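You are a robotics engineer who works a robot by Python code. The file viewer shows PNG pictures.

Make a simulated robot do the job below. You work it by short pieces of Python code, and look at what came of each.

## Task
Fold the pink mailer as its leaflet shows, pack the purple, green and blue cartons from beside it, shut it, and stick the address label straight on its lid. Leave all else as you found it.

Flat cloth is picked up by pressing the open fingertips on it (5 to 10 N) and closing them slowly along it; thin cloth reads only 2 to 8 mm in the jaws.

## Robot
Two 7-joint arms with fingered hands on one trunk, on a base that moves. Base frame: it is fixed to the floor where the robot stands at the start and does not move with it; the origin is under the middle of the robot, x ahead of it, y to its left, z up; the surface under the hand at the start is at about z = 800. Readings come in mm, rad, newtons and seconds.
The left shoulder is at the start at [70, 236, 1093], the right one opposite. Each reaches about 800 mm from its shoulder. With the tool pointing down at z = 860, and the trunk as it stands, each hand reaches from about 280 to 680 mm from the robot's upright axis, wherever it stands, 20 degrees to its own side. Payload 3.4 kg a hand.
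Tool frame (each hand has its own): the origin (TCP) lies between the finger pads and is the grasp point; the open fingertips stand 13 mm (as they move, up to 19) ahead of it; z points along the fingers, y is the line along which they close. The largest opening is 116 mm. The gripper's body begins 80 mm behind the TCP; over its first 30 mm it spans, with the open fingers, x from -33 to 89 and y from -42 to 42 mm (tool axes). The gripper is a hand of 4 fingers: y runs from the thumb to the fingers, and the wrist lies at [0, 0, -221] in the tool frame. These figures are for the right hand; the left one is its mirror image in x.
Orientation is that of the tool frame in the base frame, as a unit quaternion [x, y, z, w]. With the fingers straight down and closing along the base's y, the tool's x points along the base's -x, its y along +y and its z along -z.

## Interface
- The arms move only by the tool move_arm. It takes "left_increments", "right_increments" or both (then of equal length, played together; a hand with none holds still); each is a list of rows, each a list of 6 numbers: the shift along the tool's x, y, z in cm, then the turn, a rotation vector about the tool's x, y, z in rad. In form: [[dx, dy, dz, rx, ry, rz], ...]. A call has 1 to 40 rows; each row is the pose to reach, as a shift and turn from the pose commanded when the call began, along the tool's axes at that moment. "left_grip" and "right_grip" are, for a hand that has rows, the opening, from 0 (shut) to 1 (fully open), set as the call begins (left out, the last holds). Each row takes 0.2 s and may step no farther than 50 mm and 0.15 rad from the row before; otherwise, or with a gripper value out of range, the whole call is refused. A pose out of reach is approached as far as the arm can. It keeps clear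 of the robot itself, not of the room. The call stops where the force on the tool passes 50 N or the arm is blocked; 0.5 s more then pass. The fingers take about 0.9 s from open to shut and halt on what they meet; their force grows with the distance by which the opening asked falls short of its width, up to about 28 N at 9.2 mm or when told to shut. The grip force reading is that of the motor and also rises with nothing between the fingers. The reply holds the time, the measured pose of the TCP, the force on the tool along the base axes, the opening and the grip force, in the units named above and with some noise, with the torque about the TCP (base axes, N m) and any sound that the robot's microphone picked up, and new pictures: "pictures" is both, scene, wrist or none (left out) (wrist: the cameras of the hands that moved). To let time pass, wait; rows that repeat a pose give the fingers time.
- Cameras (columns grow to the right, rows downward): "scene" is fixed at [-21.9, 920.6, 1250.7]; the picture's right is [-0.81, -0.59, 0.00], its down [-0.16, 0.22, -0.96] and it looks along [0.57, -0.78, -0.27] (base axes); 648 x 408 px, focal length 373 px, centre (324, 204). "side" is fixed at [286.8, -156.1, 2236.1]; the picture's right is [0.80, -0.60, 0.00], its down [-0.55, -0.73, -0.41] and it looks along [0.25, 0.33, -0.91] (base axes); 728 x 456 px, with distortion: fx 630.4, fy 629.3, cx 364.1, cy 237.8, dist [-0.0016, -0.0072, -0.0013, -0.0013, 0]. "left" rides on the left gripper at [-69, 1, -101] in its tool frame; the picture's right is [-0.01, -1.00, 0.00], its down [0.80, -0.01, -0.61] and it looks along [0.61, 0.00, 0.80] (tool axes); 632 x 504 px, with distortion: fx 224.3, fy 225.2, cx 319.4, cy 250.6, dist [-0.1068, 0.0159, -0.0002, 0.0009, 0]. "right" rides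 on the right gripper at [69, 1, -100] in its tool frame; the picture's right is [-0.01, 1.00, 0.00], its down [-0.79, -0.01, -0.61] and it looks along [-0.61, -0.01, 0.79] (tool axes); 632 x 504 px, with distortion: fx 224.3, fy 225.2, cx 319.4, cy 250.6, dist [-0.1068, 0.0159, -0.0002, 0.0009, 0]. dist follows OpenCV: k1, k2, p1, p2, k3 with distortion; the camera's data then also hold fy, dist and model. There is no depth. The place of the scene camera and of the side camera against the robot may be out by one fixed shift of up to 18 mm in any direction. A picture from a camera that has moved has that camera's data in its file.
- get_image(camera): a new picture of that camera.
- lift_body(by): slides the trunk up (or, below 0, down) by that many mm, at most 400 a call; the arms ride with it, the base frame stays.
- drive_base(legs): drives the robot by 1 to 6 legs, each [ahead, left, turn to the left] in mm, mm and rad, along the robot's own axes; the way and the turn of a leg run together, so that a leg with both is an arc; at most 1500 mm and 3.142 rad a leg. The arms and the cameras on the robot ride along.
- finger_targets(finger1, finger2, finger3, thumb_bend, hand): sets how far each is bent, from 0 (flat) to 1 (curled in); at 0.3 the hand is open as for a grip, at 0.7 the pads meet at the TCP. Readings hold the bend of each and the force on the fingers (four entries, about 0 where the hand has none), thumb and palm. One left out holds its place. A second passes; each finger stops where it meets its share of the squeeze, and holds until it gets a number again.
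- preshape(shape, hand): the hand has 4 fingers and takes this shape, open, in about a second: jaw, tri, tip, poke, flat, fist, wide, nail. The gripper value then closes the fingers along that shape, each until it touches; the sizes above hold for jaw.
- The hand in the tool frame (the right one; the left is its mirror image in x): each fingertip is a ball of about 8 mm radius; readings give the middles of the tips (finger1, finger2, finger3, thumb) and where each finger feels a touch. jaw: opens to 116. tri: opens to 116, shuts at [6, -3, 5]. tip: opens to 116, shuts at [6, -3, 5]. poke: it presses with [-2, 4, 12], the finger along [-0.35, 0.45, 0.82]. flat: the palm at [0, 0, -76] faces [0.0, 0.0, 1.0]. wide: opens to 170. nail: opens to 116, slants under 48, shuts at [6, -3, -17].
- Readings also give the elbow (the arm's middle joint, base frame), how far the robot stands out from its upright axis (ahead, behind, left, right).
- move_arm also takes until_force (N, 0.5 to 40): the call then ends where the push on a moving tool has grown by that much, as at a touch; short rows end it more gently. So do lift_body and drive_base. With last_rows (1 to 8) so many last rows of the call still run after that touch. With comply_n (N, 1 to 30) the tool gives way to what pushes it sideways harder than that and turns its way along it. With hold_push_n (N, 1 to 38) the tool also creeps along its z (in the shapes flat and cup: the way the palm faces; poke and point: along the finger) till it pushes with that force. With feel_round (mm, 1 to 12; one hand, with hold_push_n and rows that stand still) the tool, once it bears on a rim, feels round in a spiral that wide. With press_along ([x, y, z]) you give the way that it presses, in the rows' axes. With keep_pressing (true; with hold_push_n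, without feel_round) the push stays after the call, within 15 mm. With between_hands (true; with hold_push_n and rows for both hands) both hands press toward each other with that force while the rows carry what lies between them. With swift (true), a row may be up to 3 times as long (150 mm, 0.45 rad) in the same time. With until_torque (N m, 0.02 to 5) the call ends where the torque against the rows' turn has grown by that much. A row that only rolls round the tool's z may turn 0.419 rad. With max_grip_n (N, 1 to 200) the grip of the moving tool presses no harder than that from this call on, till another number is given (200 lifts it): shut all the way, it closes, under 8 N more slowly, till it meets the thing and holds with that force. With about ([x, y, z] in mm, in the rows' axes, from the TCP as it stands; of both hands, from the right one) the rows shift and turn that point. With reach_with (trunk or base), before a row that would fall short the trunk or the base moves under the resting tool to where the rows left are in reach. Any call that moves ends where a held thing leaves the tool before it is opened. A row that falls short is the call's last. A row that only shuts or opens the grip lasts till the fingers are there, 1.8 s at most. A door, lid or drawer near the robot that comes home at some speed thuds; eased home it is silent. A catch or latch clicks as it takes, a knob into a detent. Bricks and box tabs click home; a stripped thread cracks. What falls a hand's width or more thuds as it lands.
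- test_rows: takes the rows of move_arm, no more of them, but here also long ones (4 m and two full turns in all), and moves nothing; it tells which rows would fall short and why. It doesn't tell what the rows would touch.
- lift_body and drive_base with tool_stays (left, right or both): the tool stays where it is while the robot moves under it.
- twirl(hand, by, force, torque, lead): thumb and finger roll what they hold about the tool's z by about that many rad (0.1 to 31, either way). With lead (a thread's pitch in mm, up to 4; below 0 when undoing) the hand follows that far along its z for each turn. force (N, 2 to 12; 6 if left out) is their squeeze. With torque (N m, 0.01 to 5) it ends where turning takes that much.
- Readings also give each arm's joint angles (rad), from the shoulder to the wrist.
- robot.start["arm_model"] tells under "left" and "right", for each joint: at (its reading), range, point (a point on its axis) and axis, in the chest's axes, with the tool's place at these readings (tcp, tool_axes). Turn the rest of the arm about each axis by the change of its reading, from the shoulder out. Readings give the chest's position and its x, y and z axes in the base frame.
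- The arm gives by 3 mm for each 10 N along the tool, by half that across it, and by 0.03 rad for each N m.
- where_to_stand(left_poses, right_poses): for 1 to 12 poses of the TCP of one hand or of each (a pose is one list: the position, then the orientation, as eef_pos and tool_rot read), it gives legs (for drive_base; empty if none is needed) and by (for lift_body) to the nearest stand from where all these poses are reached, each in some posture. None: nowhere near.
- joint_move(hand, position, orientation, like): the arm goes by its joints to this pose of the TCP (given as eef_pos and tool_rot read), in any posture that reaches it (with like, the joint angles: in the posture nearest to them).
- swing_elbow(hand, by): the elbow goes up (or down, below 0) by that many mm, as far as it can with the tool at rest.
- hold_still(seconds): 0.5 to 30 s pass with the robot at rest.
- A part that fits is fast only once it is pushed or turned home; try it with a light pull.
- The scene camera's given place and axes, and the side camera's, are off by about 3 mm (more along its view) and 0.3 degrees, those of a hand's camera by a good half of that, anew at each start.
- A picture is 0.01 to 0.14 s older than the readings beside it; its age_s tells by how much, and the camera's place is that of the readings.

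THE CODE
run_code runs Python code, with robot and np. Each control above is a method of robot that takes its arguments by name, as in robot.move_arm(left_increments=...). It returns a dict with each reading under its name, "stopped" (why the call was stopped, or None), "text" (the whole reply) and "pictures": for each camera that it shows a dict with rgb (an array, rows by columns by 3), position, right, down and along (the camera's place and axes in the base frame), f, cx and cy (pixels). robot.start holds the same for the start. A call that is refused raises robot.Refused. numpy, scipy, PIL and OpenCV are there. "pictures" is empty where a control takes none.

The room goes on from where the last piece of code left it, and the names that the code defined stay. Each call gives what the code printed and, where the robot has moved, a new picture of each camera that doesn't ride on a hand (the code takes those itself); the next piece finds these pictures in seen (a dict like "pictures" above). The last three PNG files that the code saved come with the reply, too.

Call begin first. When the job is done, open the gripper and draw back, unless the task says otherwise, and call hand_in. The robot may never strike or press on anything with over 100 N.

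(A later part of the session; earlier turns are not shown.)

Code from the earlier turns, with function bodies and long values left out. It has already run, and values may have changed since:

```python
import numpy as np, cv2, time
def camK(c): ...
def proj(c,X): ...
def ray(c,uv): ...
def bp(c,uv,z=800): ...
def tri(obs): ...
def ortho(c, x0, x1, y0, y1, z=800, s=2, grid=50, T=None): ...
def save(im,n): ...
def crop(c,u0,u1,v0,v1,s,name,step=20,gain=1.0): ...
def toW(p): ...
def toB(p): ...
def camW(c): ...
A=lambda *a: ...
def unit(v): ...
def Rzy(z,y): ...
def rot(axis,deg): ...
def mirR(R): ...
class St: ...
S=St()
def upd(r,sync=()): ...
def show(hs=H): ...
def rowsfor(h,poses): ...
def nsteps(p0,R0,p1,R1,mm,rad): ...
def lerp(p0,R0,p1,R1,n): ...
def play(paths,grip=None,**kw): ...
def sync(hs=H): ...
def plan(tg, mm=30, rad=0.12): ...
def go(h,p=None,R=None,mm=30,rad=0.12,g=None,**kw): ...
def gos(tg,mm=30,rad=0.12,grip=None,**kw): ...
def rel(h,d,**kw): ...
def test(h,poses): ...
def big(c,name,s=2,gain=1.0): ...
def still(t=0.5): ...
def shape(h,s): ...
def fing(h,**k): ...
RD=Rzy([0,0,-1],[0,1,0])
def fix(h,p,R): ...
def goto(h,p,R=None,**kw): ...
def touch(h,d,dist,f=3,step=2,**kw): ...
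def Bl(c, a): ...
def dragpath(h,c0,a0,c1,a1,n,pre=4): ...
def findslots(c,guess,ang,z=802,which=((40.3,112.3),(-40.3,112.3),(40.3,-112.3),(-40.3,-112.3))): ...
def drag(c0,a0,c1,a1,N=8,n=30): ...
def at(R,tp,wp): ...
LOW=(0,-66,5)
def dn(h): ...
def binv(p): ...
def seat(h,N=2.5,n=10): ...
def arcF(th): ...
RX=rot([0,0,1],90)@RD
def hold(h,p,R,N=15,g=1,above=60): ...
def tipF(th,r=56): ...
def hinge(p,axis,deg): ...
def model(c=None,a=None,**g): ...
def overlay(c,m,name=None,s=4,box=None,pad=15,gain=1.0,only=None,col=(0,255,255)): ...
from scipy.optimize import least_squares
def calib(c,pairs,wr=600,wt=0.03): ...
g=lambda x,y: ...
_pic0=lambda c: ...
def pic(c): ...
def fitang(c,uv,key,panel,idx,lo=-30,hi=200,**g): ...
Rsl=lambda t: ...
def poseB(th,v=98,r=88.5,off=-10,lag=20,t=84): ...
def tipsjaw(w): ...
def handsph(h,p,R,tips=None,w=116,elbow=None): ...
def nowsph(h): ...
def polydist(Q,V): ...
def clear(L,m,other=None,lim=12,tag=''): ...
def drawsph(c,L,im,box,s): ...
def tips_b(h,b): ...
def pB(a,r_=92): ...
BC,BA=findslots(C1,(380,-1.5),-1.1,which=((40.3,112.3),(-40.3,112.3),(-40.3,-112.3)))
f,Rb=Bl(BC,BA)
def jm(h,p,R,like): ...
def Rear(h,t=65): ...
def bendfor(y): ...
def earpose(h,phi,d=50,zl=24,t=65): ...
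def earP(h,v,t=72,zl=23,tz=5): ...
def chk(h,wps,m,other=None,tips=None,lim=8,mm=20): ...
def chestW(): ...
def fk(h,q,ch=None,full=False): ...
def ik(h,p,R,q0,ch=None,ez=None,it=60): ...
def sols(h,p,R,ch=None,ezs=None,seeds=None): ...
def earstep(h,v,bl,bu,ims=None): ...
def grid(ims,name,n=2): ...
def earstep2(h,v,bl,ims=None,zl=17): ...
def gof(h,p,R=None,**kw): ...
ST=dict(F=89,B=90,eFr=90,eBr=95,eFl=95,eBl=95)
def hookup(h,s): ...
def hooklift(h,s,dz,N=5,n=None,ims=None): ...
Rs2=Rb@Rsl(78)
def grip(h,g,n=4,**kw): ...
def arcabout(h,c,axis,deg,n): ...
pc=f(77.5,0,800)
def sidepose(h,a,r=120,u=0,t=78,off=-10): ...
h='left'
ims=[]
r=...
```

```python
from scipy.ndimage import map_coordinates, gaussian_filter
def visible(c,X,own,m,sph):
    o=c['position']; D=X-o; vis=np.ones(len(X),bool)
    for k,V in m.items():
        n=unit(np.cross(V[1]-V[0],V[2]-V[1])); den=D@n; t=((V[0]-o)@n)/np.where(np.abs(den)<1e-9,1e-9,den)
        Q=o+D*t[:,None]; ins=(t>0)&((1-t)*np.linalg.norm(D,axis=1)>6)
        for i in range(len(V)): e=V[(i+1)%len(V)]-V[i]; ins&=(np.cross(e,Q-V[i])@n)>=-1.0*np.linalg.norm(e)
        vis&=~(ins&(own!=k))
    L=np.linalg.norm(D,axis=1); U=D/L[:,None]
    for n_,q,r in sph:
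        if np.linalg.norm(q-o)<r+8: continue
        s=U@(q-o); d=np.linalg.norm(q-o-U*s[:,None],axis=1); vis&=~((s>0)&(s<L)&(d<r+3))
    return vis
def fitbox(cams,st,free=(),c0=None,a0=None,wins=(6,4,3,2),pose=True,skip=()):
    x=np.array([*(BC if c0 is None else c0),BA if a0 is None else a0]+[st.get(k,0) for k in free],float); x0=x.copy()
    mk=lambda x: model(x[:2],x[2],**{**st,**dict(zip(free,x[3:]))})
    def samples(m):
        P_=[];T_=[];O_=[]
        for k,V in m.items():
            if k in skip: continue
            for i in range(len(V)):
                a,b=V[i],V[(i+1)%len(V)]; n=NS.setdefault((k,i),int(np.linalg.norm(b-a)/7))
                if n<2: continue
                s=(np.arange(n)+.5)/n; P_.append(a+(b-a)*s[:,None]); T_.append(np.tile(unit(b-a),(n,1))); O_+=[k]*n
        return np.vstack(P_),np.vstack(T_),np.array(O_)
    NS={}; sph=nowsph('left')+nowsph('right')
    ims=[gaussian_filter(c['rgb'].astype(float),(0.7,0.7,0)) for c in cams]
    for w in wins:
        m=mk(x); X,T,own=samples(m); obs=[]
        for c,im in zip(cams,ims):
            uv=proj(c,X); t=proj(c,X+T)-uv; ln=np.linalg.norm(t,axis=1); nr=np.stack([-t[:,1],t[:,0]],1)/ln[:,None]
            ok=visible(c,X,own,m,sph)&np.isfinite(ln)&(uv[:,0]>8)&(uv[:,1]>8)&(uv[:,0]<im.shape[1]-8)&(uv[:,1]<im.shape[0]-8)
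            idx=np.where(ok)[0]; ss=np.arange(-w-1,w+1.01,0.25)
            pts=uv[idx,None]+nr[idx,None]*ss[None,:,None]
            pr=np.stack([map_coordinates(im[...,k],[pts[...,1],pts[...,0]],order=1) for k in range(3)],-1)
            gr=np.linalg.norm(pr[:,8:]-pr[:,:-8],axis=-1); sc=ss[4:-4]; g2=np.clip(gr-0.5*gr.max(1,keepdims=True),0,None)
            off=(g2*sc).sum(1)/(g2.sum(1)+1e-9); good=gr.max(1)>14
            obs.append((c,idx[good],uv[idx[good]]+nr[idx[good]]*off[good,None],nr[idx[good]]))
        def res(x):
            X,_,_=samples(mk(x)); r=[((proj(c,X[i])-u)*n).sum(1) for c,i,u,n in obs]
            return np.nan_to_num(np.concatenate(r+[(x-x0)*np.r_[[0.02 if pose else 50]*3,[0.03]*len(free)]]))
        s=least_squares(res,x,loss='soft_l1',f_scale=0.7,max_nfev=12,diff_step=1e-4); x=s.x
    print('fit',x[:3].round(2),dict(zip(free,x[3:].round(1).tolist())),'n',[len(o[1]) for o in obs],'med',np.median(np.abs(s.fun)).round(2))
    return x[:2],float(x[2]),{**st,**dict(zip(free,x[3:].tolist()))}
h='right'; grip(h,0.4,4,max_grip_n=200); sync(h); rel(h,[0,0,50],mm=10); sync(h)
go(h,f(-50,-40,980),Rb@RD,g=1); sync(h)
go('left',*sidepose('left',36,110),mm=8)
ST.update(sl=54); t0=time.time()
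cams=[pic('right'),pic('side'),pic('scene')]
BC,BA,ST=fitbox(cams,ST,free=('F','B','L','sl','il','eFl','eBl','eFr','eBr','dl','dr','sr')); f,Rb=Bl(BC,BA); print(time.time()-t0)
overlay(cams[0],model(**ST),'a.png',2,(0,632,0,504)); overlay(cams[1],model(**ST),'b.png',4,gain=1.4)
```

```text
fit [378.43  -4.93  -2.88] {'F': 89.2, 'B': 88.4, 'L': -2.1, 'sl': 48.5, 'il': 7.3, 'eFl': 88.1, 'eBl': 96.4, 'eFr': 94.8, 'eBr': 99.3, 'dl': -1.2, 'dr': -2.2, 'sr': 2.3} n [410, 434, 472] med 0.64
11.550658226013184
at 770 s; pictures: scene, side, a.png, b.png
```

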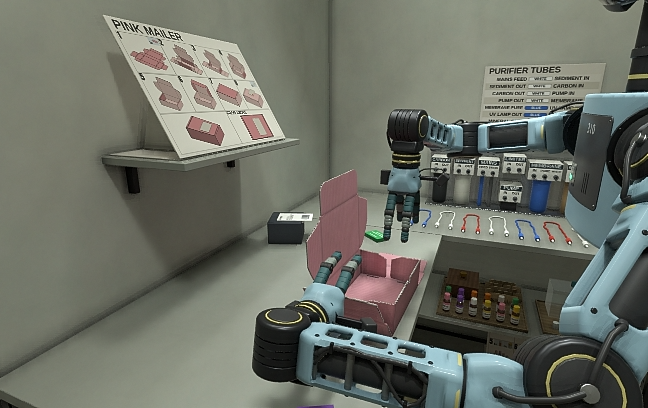

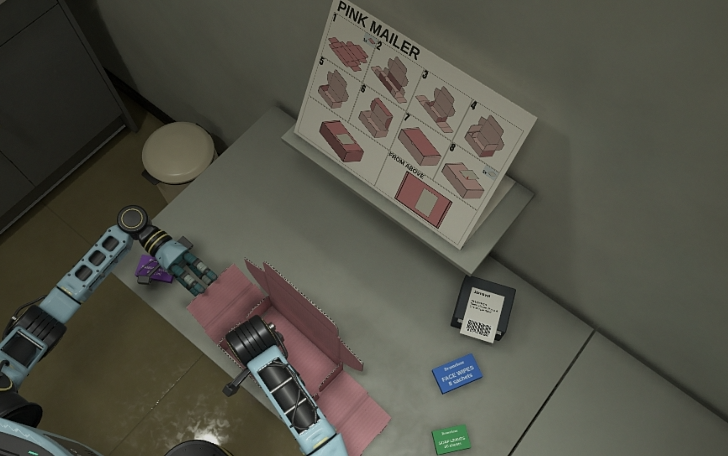

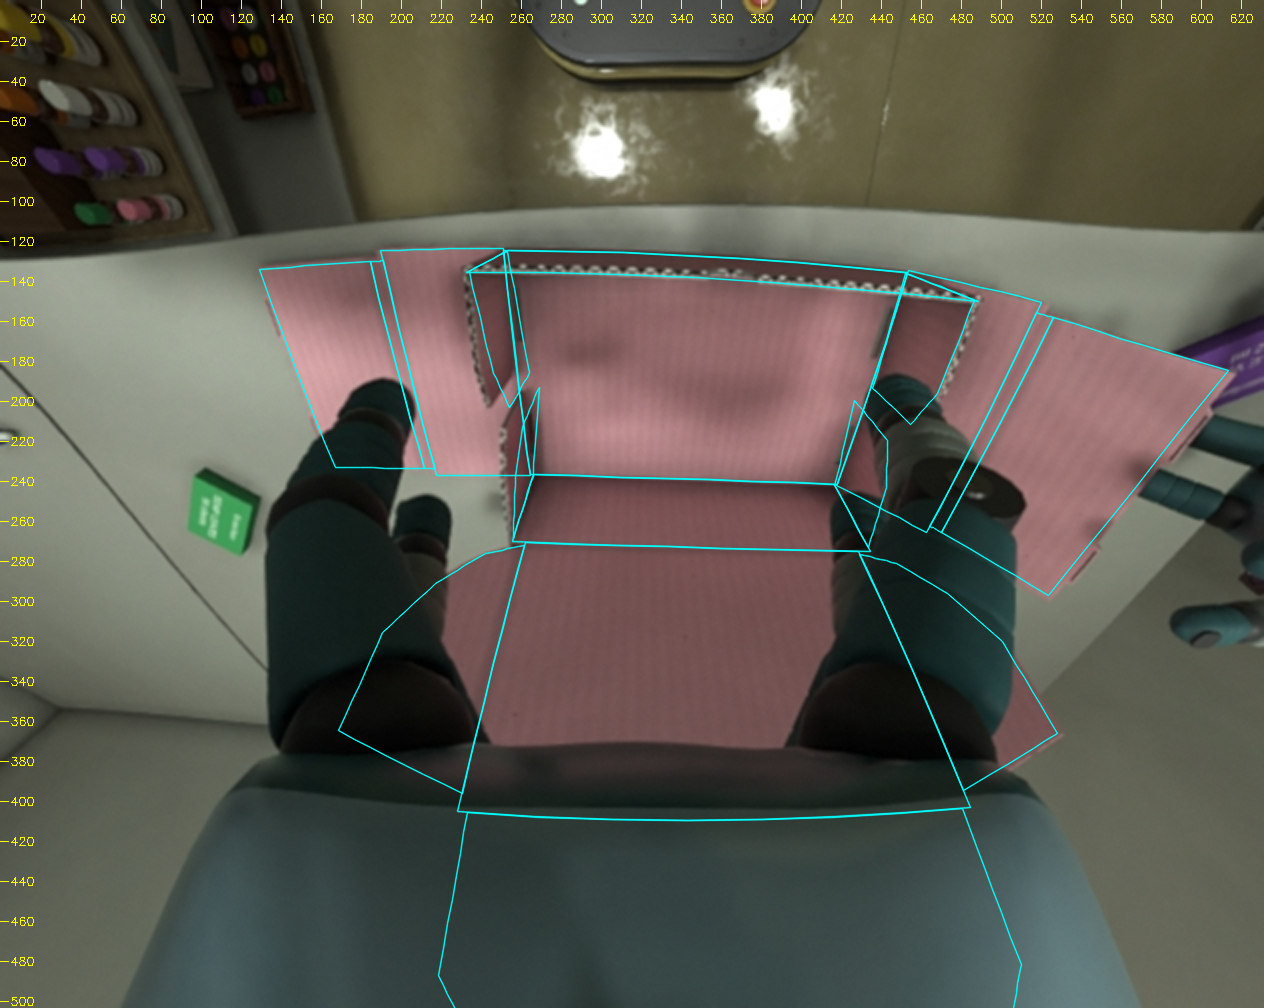

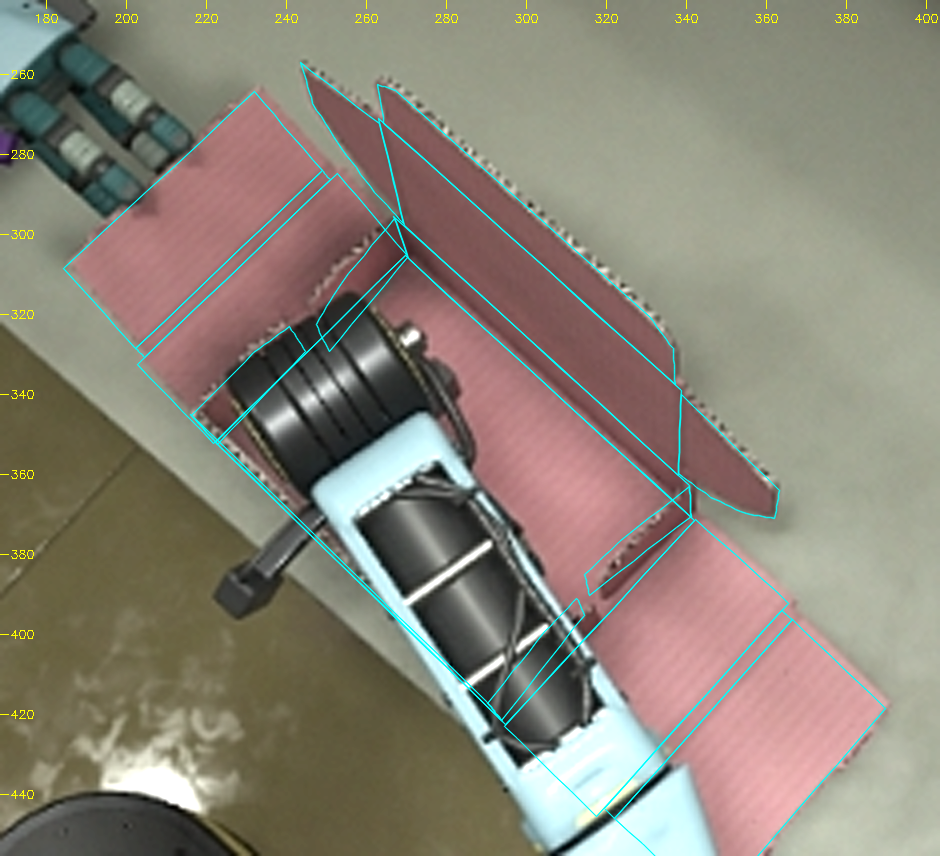

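```python
c1=pic('scene');c2=pic('side')
print(S.p,S.R)
```

```text
{'left': array([382.11, 201.57, 922.4 ]), 'right': array([331.08, -41.84, 981.  ])} {'left': array([[ 1.  , -0.  , -0.01],
       [-0.01, -0.22, -0.98],
       [ 0.  ,  0.98, -0.22]]), 'right': array([[-1.  ,  0.01, -0.  ],
       [ 0.01,  1.  , -0.  ],
       [ 0.  , -0.  , -1.  ]])}
at 770 s; pictures: none, as the robot has not moved
```

```python
print(ST,BC,BA)
m=model(**ST)
overlay(c1,m,'a.png',4,pad=40);overlay(c2,m,'b.png',4,pad=40)
cl=pic('left'); big(cl,'c.png') if False else save(cv2.resize(cl['rgb'],None,fx=2,fy=2),'c.png')
```

```text
{'F': 89.23698086038527, 'B': 88.4480705139794, 'eFr': 94.8423016181914, 'eBr': 99.27361564453511, 'eFl': 88.11921904011992, 'eBl': 96.43273170339167, 'sl': 48.46219811547306, 'L': -2.0516820141149035, 'il': 7.265032152751201, 'dl': -1.2344203262570228, 'dr': -2.1842983603965247, 'sr': 2.3128031121808315} [378.43  -4.93] -2.8825529635249048
at 770 s; pictures: a.png, b.png, c.png
```

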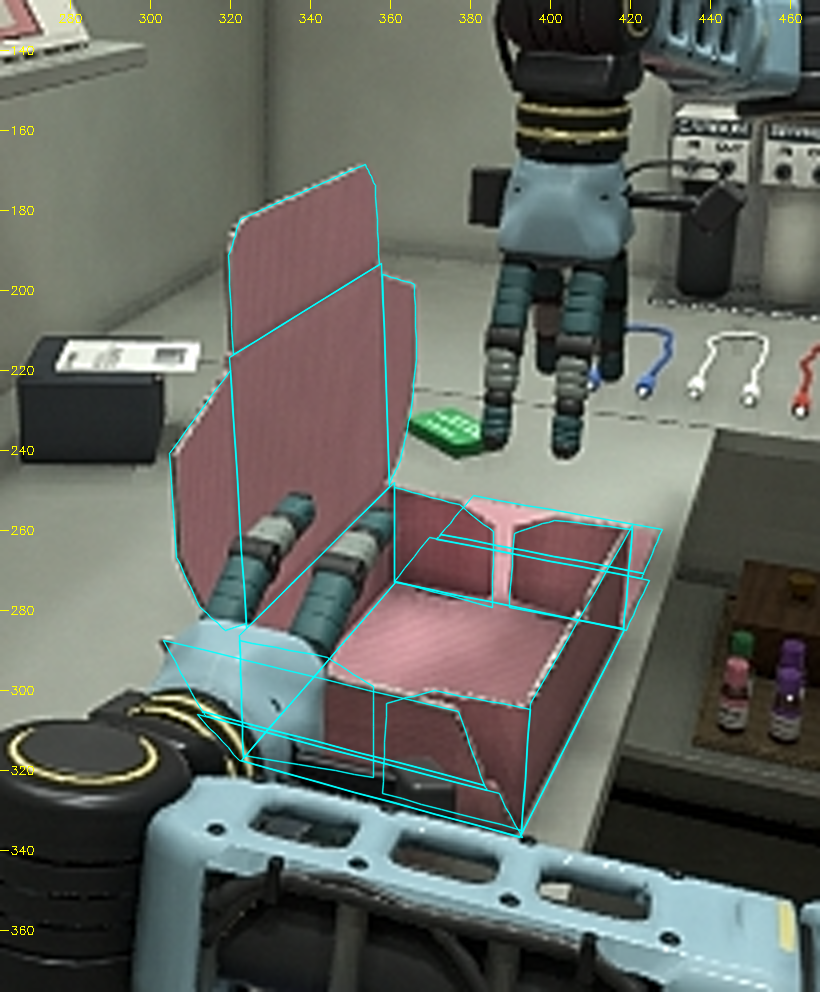

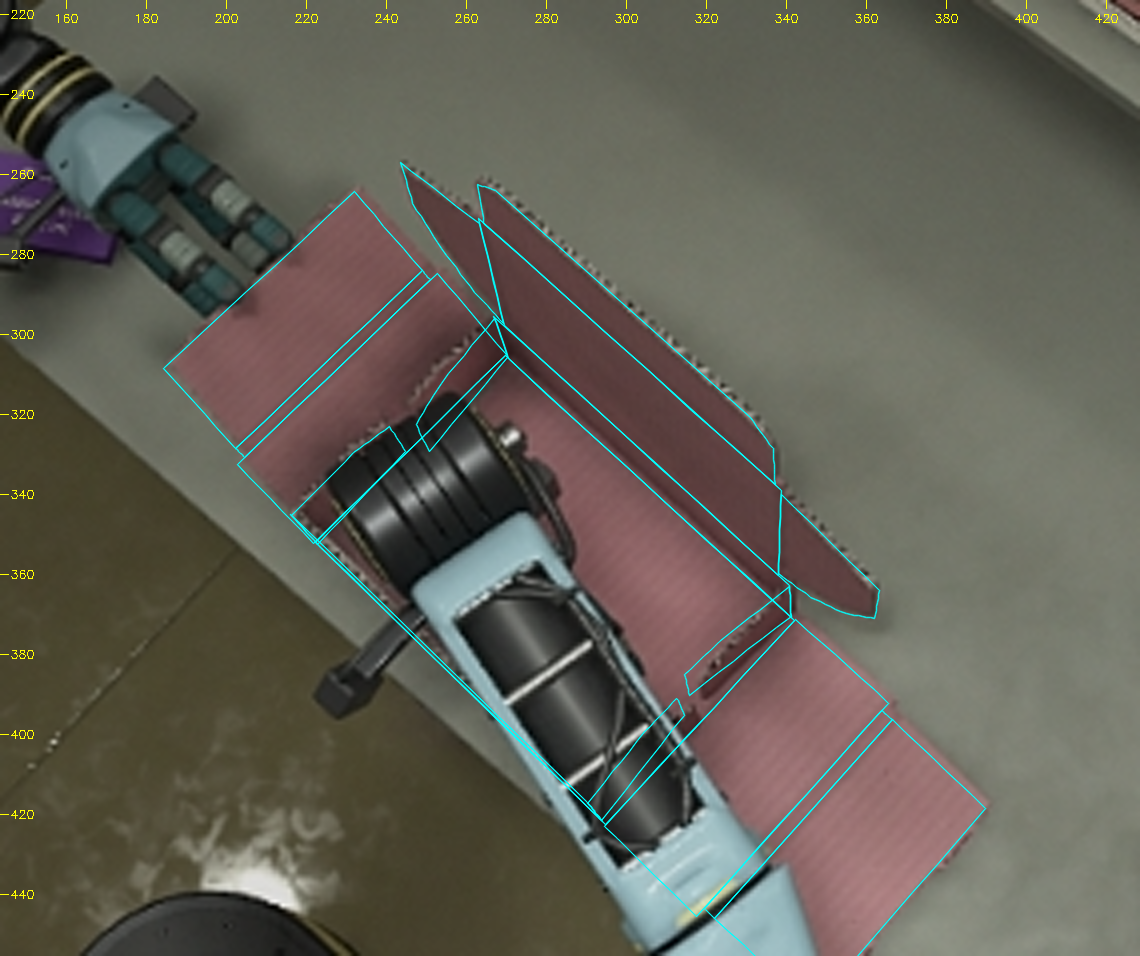

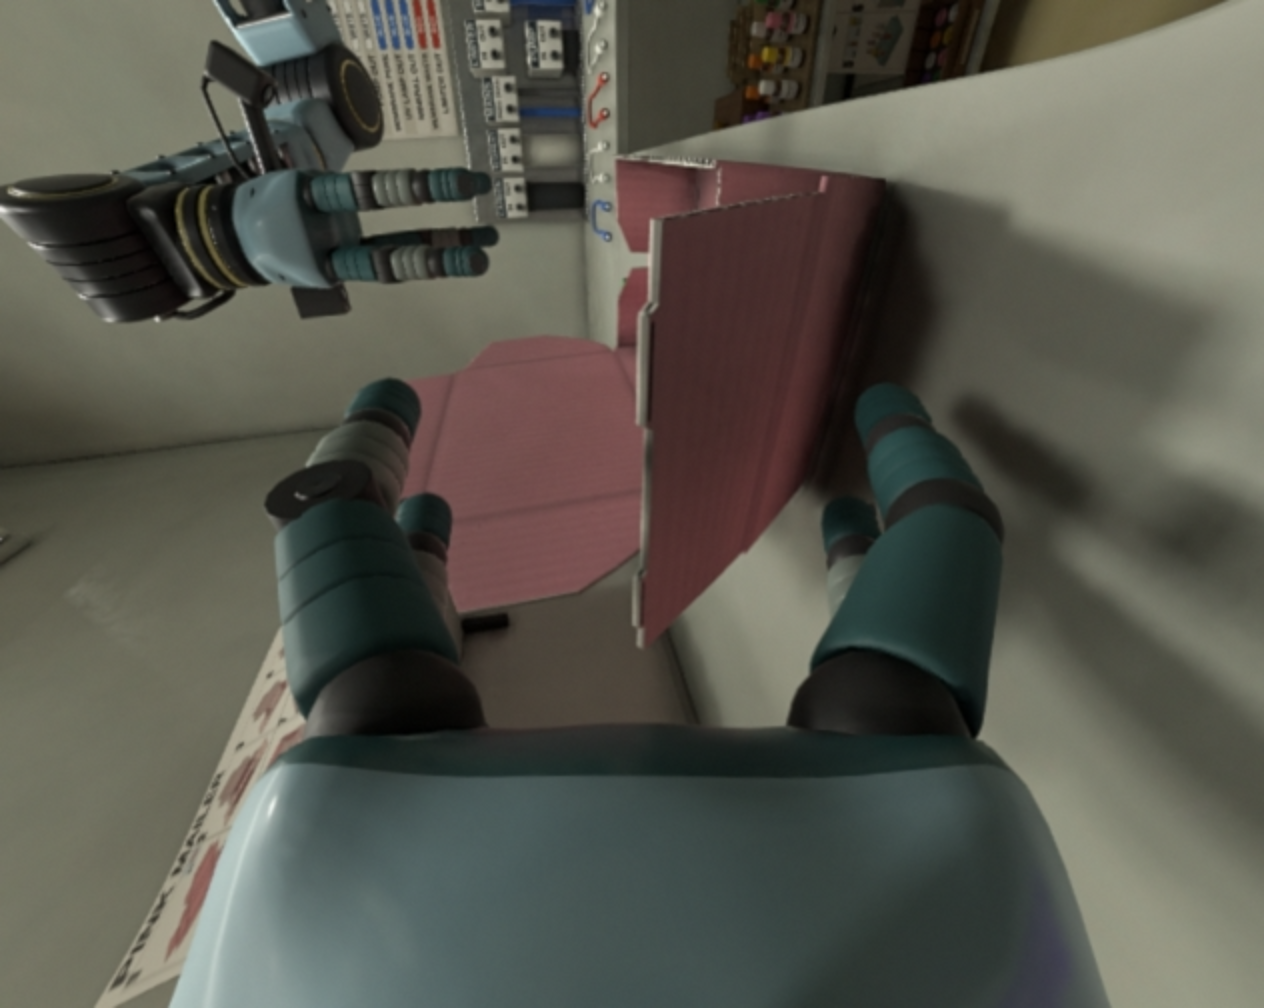

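```python
TZ=[]
for g_ in (1,.85,.7,.55,.4,.25,.1,0.62):
    r=grip('right',g_,2); t=np.array(r['right_fingertips']); TZ.append((g_,(t[0,1]-t[3,1]),t[:,2].mean())); print(g_,t.tolist(),r['right_grip_width'])
TZ=np.array(sorted(TZ))
R=Rb@RD
chk('right',[(f(0,-42,900),R),(f(0,-42,822),R)],m,nowsph('left'),lim=15)
show()
```

```text
1 [[19.0, 66.3, 5.4], [-19.4, 65.8, 5.3], [-18.6, -65.4, 4.8], [19.1, -65.9, 5.3]] 116.1
0.85 [[18.7, 57.3, 4.8], [-19.1, 56.5, 4.5], [-18.5, -57.4, 4.7], [19.4, -57.1, 4.3]] 98.4
0.7 [[19.3, 48.5, 5.3], [-19.2, 48.7, 4.6], [-19.2, -48.6, 5.1], [18.9, -48.2, 4.9]] 81.0
0.55 [[19.2, 39.7, 4.4], [-19.2, 39.8, 5.2], [-19.7, -40.1, 5.1], [18.3, -38.9, 4.9]] 62.8
0.4 [[19.2, 31.9, 5.4], [-19.4, 31.2, 4.8], [-19.1, -30.2, 5.6], [19.6, -31.0, 5.1]] 45.0
0.25 [[19.2, 21.9, 5.7], [-18.6, 22.0, 5.5], [-18.8, -22.0, 5.1], [18.1, -22.2, 4.8]] 27.3
0.1 [[18.9, 10.4, 3.8], [-18.6, 11.2, 3.4], [-18.9, -10.9, 2.6], [18.9, -11.9, 4.7]] 12.1
0.62 [[19.2, 44.2, 5.5], [-18.9, 44.5, 3.5], [-18.6, -43.6, 4.9], [19.0, -43.8, 4.9]] 72.2
chk n=9: mid2/eBr:-4@8 prox2/eBr:-3@8 mid3/eFr:0@8 prox3/eFr:1@8 tip0/base:6@8 tip2/base:7@8 tip3/base:7@8 tip1/base:8@8 tip0/table:8@8 tip2/table:9@8
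left p [382.3 201.3 922.6] err [-0.9 -0.4 -0.6] z [-0.01 -0.98 -0.22] y [-0.   -0.22  0.98] F [-0.9  0.1 -0.9] w 114.0 ff [0.0, 0.1, 0.0, 0.1, 0.1, 0.0]
    q [ 0.37  0.56 -0.11  1.26  1.92 -1.66 -1.55] elb [ 79. 378. 981.] bend [0.3, 0.3, 0.3, 0.31] t 779.9
right p [331.1 -41.8 981. ] err [-0.   0.3  0. ] z [-0. -0. -1.] y [ 0.01  1.   -0.  ] F [ 0.3  0.2 -0.2] w 72.2 ff [0.1, 0.0, 0.0, 0.0, 0.0, 0.0]
    q [ 1.36  0.43 -1.31  1.79  1.42 -1.78 -0.24] elb [ 227. -324. 1142.] bend [0.46, 0.45, 0.45, 0.45] t 779.9
at 780 s; pictures: scene, side
```

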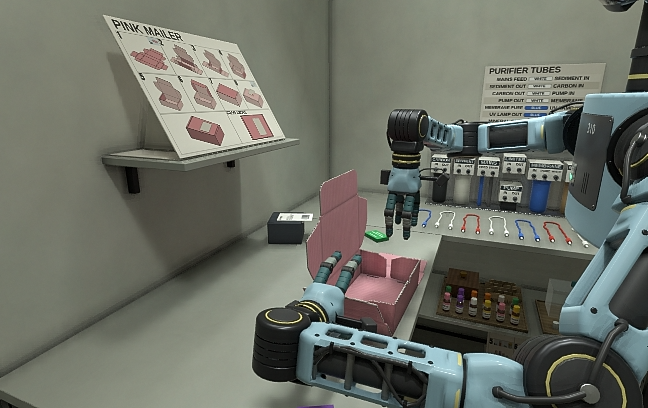

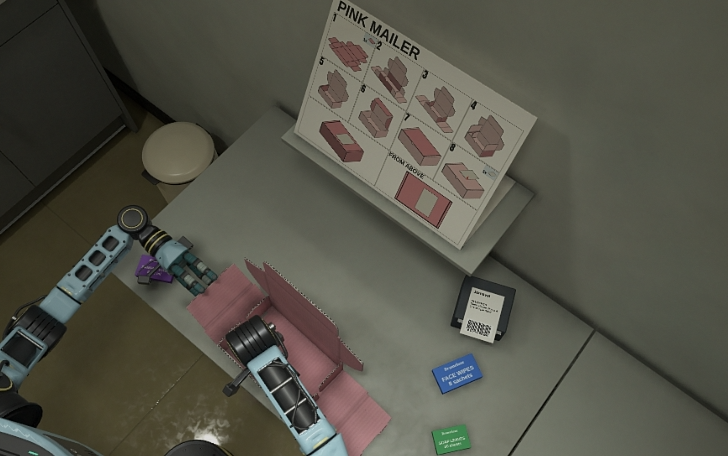

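```python
R=Rb@RD
grip('right',0.5,2)
hold('right',f(0,-40,820),R,N=28,g=0.5,above=110)
print(binv(S.p['right']))
def rollpose(h,PL,PU,u=0):
    s=1 if h=='left' else -1
    PL=np.array(PL,float);PU=np.array(PU,float); d=PU-PL; D=np.linalg.norm(d); t=np.degrees(np.arctan2(d[1],-d[0]))
    R=Rb@(Rsl(t) if s==1 else rot([1,0,0],t)@RD); mid=(PL+PU)/2
    return at(R,(0,0,5),f(u,s*mid[0],801+mid[1])),R,(D-16)/116,t
def tv(h):
    s=1 if h=='left' else -1
    T=np.array([binv(t) for t in S.tips[h]]); T[:,1]*=s; T[:,2]-=801 if T[0,2]>400 else 0
    return T.round(1).tolist()
print(tv('left'),tv('right'))
PATH=[((127,50),(128,135)),((127,48),(100,131)),((127,45),(79,121)),((127,42),(64,103)),((127,38),(58,81)),((127,33),(57,52)),((127,28),(66,28)),((127,22),(84,19)),((127,17),(101,17))]
wps=[rollpose('left',*x)[:2] for x in PATH]
print([np.round(rollpose('left',*x)[2:],2).tolist() for x in PATH])
test('left',[sidepose('left',60,90),sidepose('left',86,88)]+wps)
```

```text
right p [377.  -43.7 815.8] err [0. 0. 0.] z [ 0. -0. -1.] y [ 0.05  1.   -0.  ] F [-0.  -2.7 29.6] w 58.1 ff [7.3, 5.7, 5.3, 0.1, 11.4, 0.0]
    q [ 1.15  0.34 -1.49  1.43  1.19 -1.46 -0.43] elb [ 214. -299. 1085.] bend [0.51, 0.5, 0.5, 0.5] t 786.4
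[  0.53 -38.8  815.8 ]
[[-27.7, 186.6, 184.7], [10.7, 188.4, 185.6], [9.2, 217.2, 56.4], [-27.1, 215.6, 56.4]] [[-18.4, 2.5, 10.8], [20.0, 2.4, 9.2], [19.4, 75.5, 9.4], [-18.4, 75.8, 10.2]]
[[0.59, 90.67], [0.61, 71.98], [0.64, 57.72], [0.62, 44.08], [0.56, 31.93], [0.49, 15.19], [0.39, 0.0], [0.23, -3.99], [0.09, 0.0]]
every row is in reach
left fingertips at the last pose, as now bent (base frame): [[309.0, 267.0, 816.0], [346.0, 274.0, 817.0], [322.0, 404.0, 818.0], [285.0, 397.0, 818.0]]
at 786 s; pictures: scene, side
```

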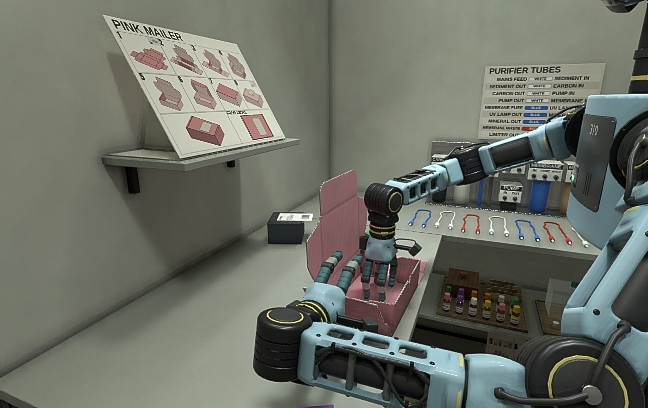

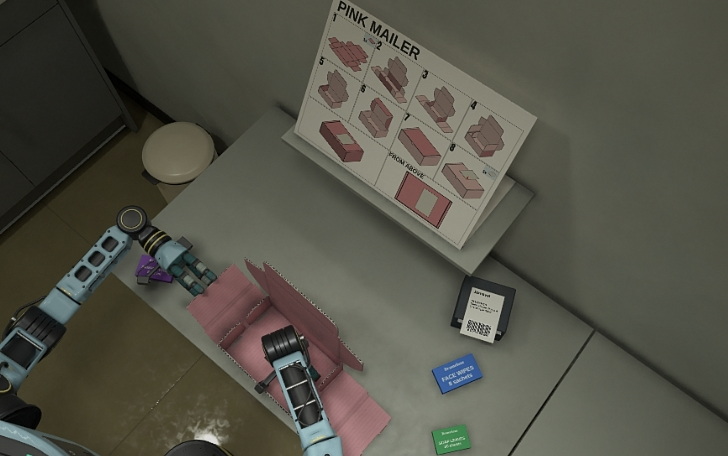

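```python
oth=nowsph('right')
mm_={k:v for k,v in m.items() if k not in('sl','pl','il')}
for x in PATH:
    p,R,g_,t=rollpose('left',*x); clear(handsph('left',p,R,w=g_*116),mm_,oth,lim=15,tag=str(x))
gos({'left':[sidepose('left',44,100)]},mm=10,grip={'left':0.6*0+1})
grip('left',0.62,2)
def sp2(h,a,r,t,D,off=-10):
    a=np.radians(a); PL=np.array([118+r*np.cos(a)-off*np.sin(a), r*np.sin(a)+off*np.cos(a)]); t=np.radians(t)
    return rollpose(h,PL,PL+D*np.array([-np.cos(t),np.sin(t)]))[:2]
show('left'); print(tv('left'))
big(pic('left'),'a.png')
```

```text
((127, 50), (128, 135)) tip3/eFl:1 mid3/eFl:6 tip2/eBl:9 mid2/eBl:15
((127, 48), (100, 131)) tip3/eFl:1 mid3/eFl:7 tip2/eBl:9 mid2/eBl:15
((127, 45), (79, 121)) tip3/eFl:1 mid3/eFl:6 tip2/eBl:9 mid2/eBl:15
((127, 42), (64, 103)) tip3/eFl:1 mid3/eFl:6 tip2/eBl:9 mid2/eBl:14
((127, 38), (58, 81)) tip3/eFl:1 mid3/eFl:5 tip2/eBl:9 mid2/eBl:14
((127, 33), (57, 52)) tip3/eFl:1 mid3/eFl:4 tip2/eBl:9 mid2/eBl:12
((127, 28), (66, 28)) tip3/eFl:1 mid3/eFl:3 tip2/eBl:9 mid0/hand:10 prox0/hand:11 mid2/eBl:11 mid1/hand:12 prox1/hand:13
((127, 22), (84, 19)) tip3/eFl:1 mid3/eFl:3 tip2/eBl:9 tip0/base:10 tip1/base:10 mid2/eBl:12 tip0/table:12 tip1/table:12 mid0/base:15 mid1/base:15 tip3/base:15 tip2/base:15
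((127, 17), (101, 17)) tip1/eBl:-1 tip3/eFl:1 mid1/eBl:2 mid3/eFl:4 tip0/eFl:7 tip0/base:8 tip1/base:8 tip2/eBl:9 tip0/table:10 tip1/table:10 tip2/table:10 tip3/table:10
  STOPPED: stopped in row 2 (left hand): the held thing left the tool; the commanded pose is now the measured one
left p [387.2 183.2 927.5] err [0. 0. 0.] z [-0.05 -0.98 -0.21] y [-0.01 -0.21  0.98] F [-0.9  0.3  1. ] w 70.2 ff [0.0, 0.1, 0.1, 0.0, 0.0, 0.1]
    q [ 0.43  0.52 -0.15  1.22  1.9  -1.68 -1.54] elb [ 93. 372. 984.] bend [0.46, 0.46, 0.46, 0.46] t 790.0
[[-19.6, 173.8, 167.2], [18.3, 176.5, 168.0], [18.9, 192.4, 83.6], [-18.7, 192.9, 82.7]]
at 790 s; pictures: scene, side, a.png
```

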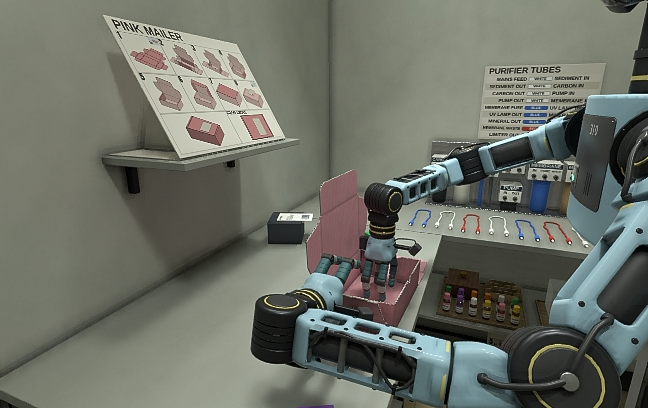

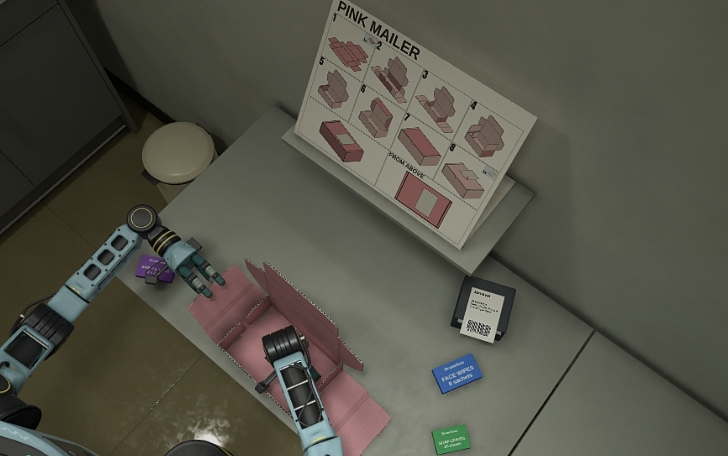

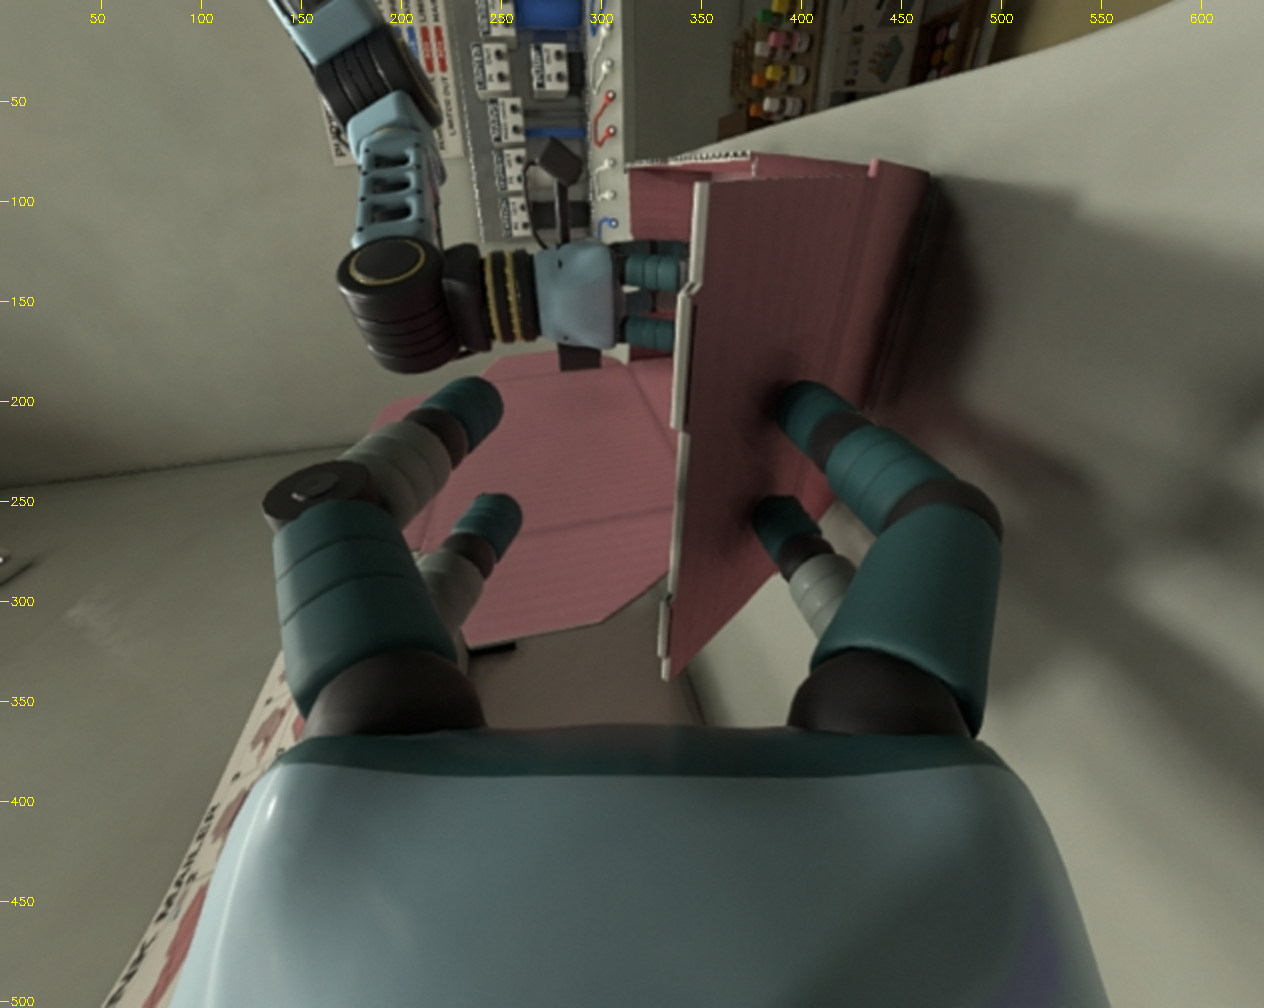

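```python
h='left'
def run(h,wps,mm=8,rad=0.06,g=None,**kw):
    for k in range(6):
        n0=None
        r=gos({h:wps},mm=mm,rad=rad,grip=None if g is None else {h:g},**kw)
        if not (r.get('stopped') and 'left the tool' in r['stopped']): break
        d=[np.linalg.norm(w[0]-S.p[h]) for w in wps]; i=int(np.argmin(d)); 
        if i<len(wps)-1 and (wps[i+1][0]-wps[i][0])@(S.p[h]-wps[i][0])>0: i+=1
        wps=wps[i:]
    return r
def st(h): print(h,'F',(Rb.T@S.F[h]).round(1),'err',(Rb.T@(S.p[h]-S.cp[h])).round(1),'w',S.r[h+'_grip_width'],'ff',S.r[h+'_finger forces'],'tips',tv(h))
for x in [(55,100,80),(70,92,85),(84,88,90)]:
    run(h,[sp2(h,*x,86)]); st(h)
run(h,[rollpose(h,(131,70),(131,156))[:2]]); st(h)
run(h,[rollpose(h,(130,50),(130,136))[:2]]); st(h); st('right')
cl=pic('left'); big(cl,'a.png'); show('left')
c2=pic('side'); overlay(c2,model(**{**ST,'sl':88}),'b.png',4,pad=40,only=('sl','pl','il','F','base'))
```

```text
left F [-0.8  0.2 -0.1] err [-0.2 -0.9  2.5] w 70.3 ff [0.1, 0.0, 0.1, 0.0, 0.2, 0.0] tips [[-18.9, 166.8, 163.1], [18.7, 168.5, 163.9], [19.2, 184.6, 77.4], [-18.2, 183.2, 78.0]]
left F [-0.5  0.5  0.3] err [ 0.5 -0.3  0.9] w 70.3 ff [0.0, 0.0, 0.3, 0.0, 0.3, 0.0] tips [[-18.3, 150.6, 169.4], [19.3, 152.3, 170.1], [20.0, 160.0, 82.5], [-17.4, 158.8, 83.1]]
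left F [-0.1  0.9  0.5] err [0.4 0.9 0.5] w 71.4 ff [0.0, 0.1, 0.1, 0.0, 0.9, 0.1] tips [[-18.4, 137.3, 172.9], [19.2, 139.0, 173.4], [19.9, 139.6, 85.4], [-17.9, 139.9, 86.3]]
left F [ 0.8  2.4 11. ] err [1.5 2.5 6.4] w 62.3 ff [0.0, 0.1, 0.1, 0.0, 9.5, 0.0] tips [[-17.3, 132.9, 162.3], [20.3, 134.7, 162.8], [20.9, 134.8, 74.8], [-16.8, 134.6, 84.2]]
left F [-1.6  2.2  9. ] err [0.3 1.2 2.1] w 75.6 ff [4.4, 3.7, 0.0, 0.1, 1.7, 0.0] tips [[-19.0, 132.7, 144.9], [19.2, 132.1, 145.0], [19.9, 132.4, 50.6], [-17.8, 131.8, 51.4]]
right F [-0.2 -1.9 26.9] err [ 0.9 -0.3  0.8] w 58.4 ff [8.0, 2.8, 8.0, 0.0, 7.6, 0.1] tips [[-17.9, 1.9, 10.7], [21.0, 0.1, 9.9], [20.3, 75.3, 11.3], [-16.3, 75.7, 10.4]]
left p [385.6 131.1 896.1] err [0.3 1.2 2.1] z [-0.05 -1.    0.  ] y [-0.01  0.    1.  ] F [-1.5  2.3  9. ] w 75.6 ff [4.4, 3.7, 0.0, 0.1, 1.7, 0.0]
    q [ 0.42  0.35 -0.16  1.03  1.94 -1.67 -1.71] elb [100. 325. 964.] bend [0.41, 0.41, 0.45, 0.45] t 795.6
at 796 s; pictures: scene, side, a.png, b.png
```

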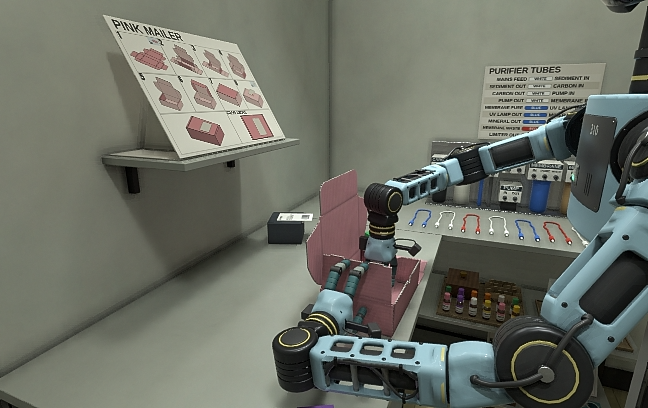

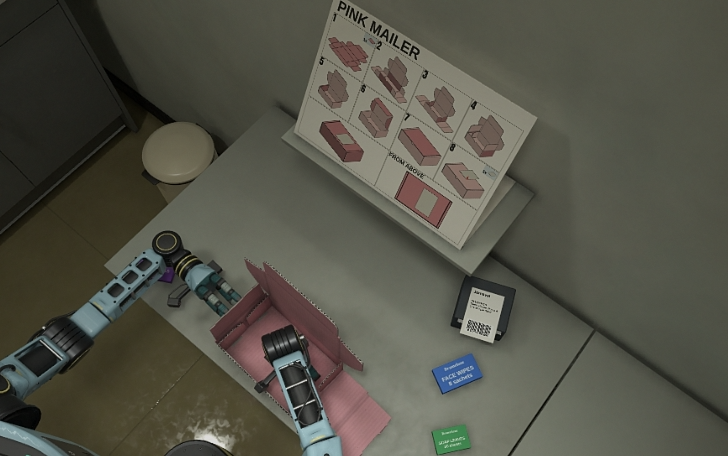

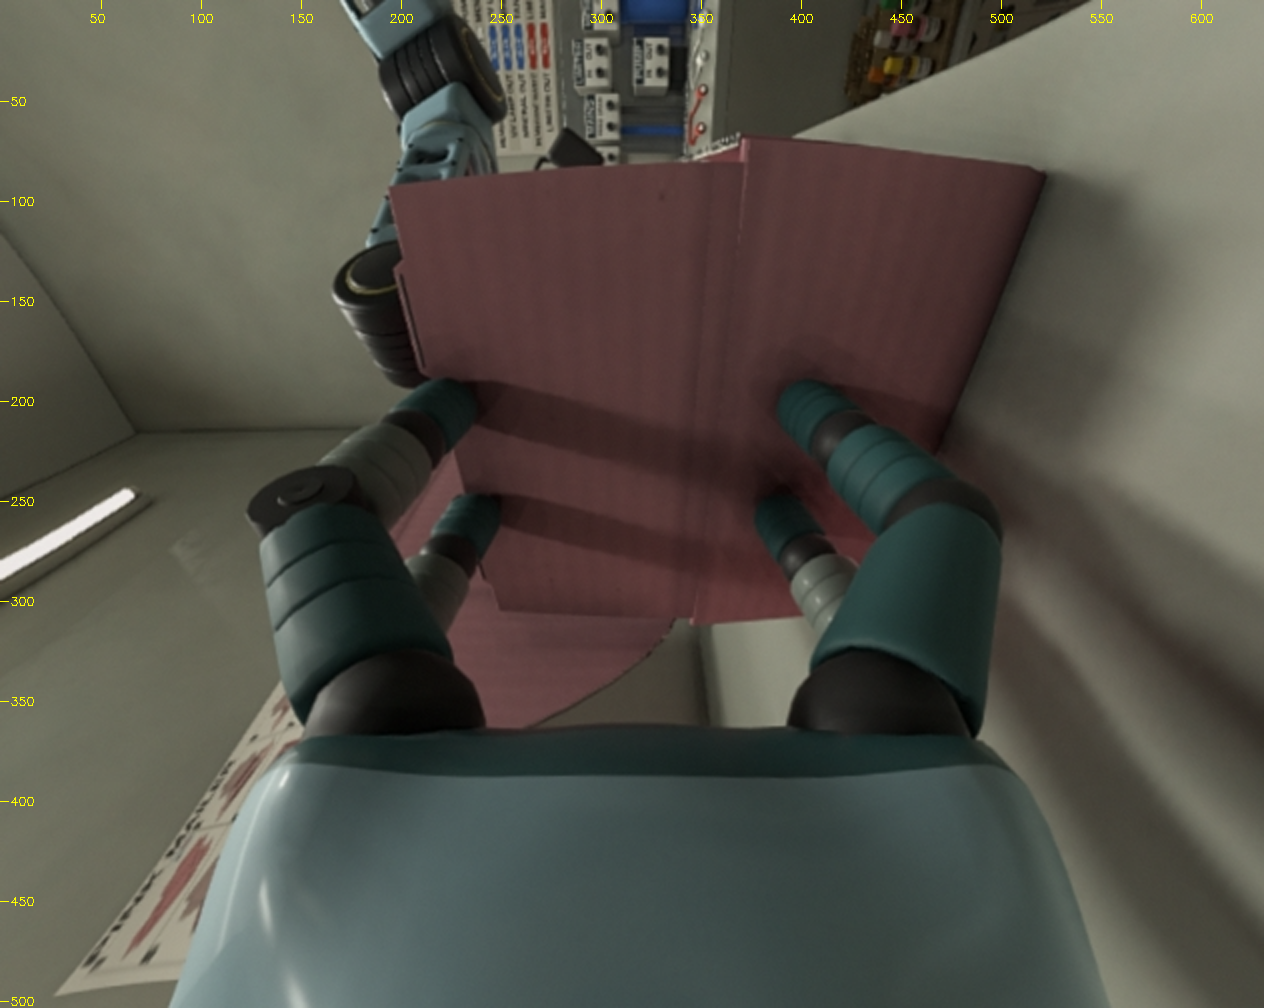

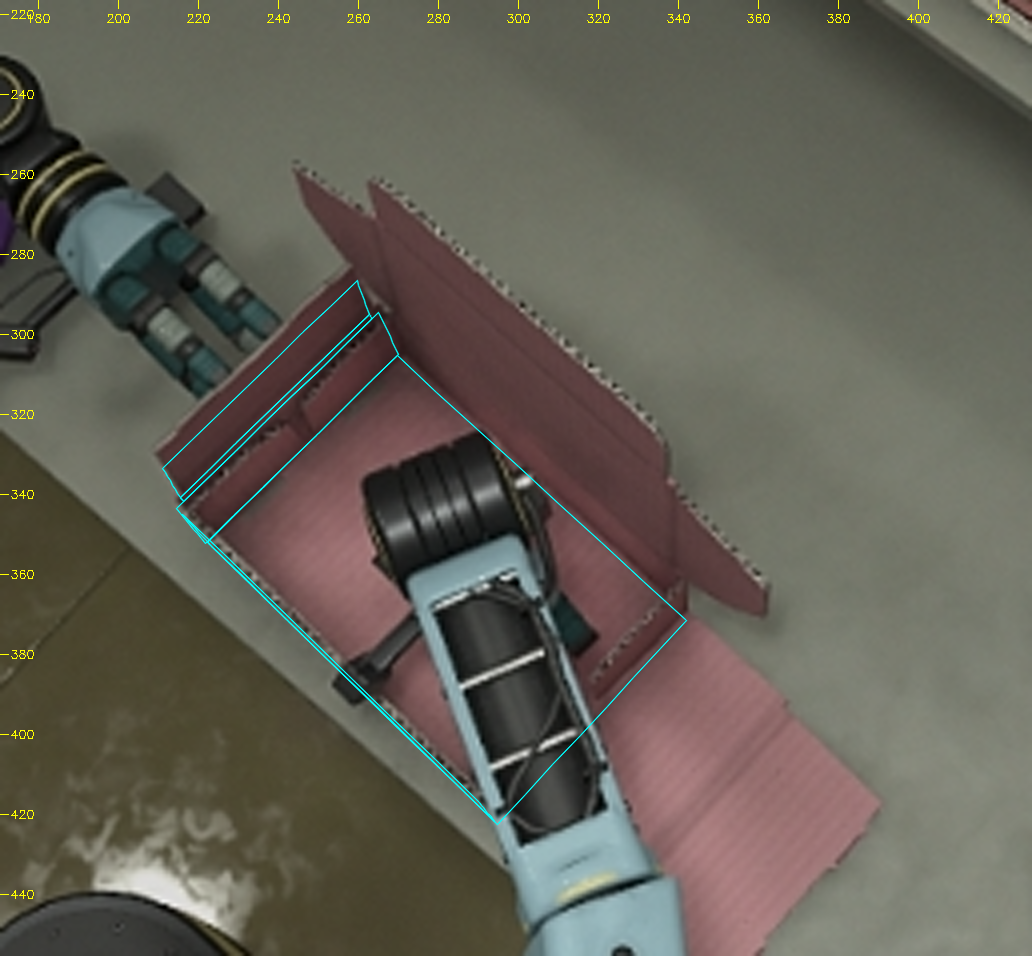

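```python
c1=pic('scene')
bc,ba,st_=fitbox([c1,c2,cl],{**ST,'sl':86,'il':3},free=('sl','pl','il'),wins=(10,6,4,3,2))
mm_=model(bc,ba,**st_)
overlay(cl,mm_,'a.png',3,box=(170,540,50,340),only=('sl','pl','il'),gain=1.5)
print([binv(p).round(1).tolist() for p in mm_['il']])
print(S.r['text'])
```

```text
fit [380.12  -6.23  -2.66] {'sl': 91.4, 'pl': 10.9, 'il': -21.3} n [406, 561, 87] med 0.59
[[-70.7, 113.0, 880.3], [73.3, 113.6, 880.3], [71.8, 124.6, 950.4], [-69.2, 124.0, 950.4]]
time: 795.6
left_eef_pos: [310.9, 356.9, 896.1]
left_tool_rot: [0.703, 0.064, 0.068, 0.705]
left_wrist_force: [-2.0, 1.9, 9.0]
left_torque: [-0.02, -0.01, -0.02]
left_grip_width: 75.6
left_finger_force: 0.1
left_shape: jaw
left_bend: [0.41, 0.41, 0.45, 0.45]
left_finger forces: [4.4, 3.7, 0.0, 0.1, 1.7, 0.0]
left_fingertips: [[-19.0, 49.9, 3.7], [19.2, 49.8, 4.3], [19.4, -44.6, 3.7], [-18.3, -43.6, 4.3]]
left_touch: [[-20.9, 54.5, 11.9], [17.5, 55.1, 12.5], -, [-20.4, -48.7, 13.1]]
left_joint angles: [0.424, 0.349, -0.161, 1.026, 1.943, -1.67, -1.714]
left_elbow: [-12.3, 478.9, 964.4]
right_eef_pos: [344.3, 184.8, 816.6]
right_tool_rot: [-0.093, 0.996, 0.001, 0.0]
right_wrist_force: [0.2, -1.9, 26.9]
right_still pressing with: 28
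right_torque: [-0.23, 0.02, -0.02]
right_grip_width: 58.4
right_finger_force: 0.0
right_shape: jaw
right_bend: [0.5, 0.49, 0.5, 0.5]
right_finger forces: [8.0, 2.8, 8.0, 0.0, 7.6, 0.1]
right_fingertips: [[19.3, 37.2, 5.0], [-19.6, 38.9, 5.8], [-18.9, -36.3, 4.2], [17.7, -36.6, 5.1]]
right_touch: [[19.1, 40.2, 12.6], [-18.0, 42.1, 12.5], [-18.3, -39.5, 13.2], [18.7, -41.1, 12.4]]
right_joint angles: [1.152, 0.335, -1.487, 1.419, 1.189, -1.456, -0.429]
right_elbow: [246.9, -100.8, 1080.6]
left joints allow a turn about the tool's z of: [1.222, -4.887]
trunk travel left (down, up): [-695.0, 245.0]
robot x, y, heading: [-127.7, 114.7, 0.242]
stands out: [539.0, 263.0, 396.0, 363.0]
chest position: [-132.0, 116.0, 1189.8]
chest axes: [[0.9719, 0.2352, 0.001], [-0.2352, 0.9719, -0.0009], [-0.0012, 0.0006, 1.0]]
at 796 s; pictures: a.png
```

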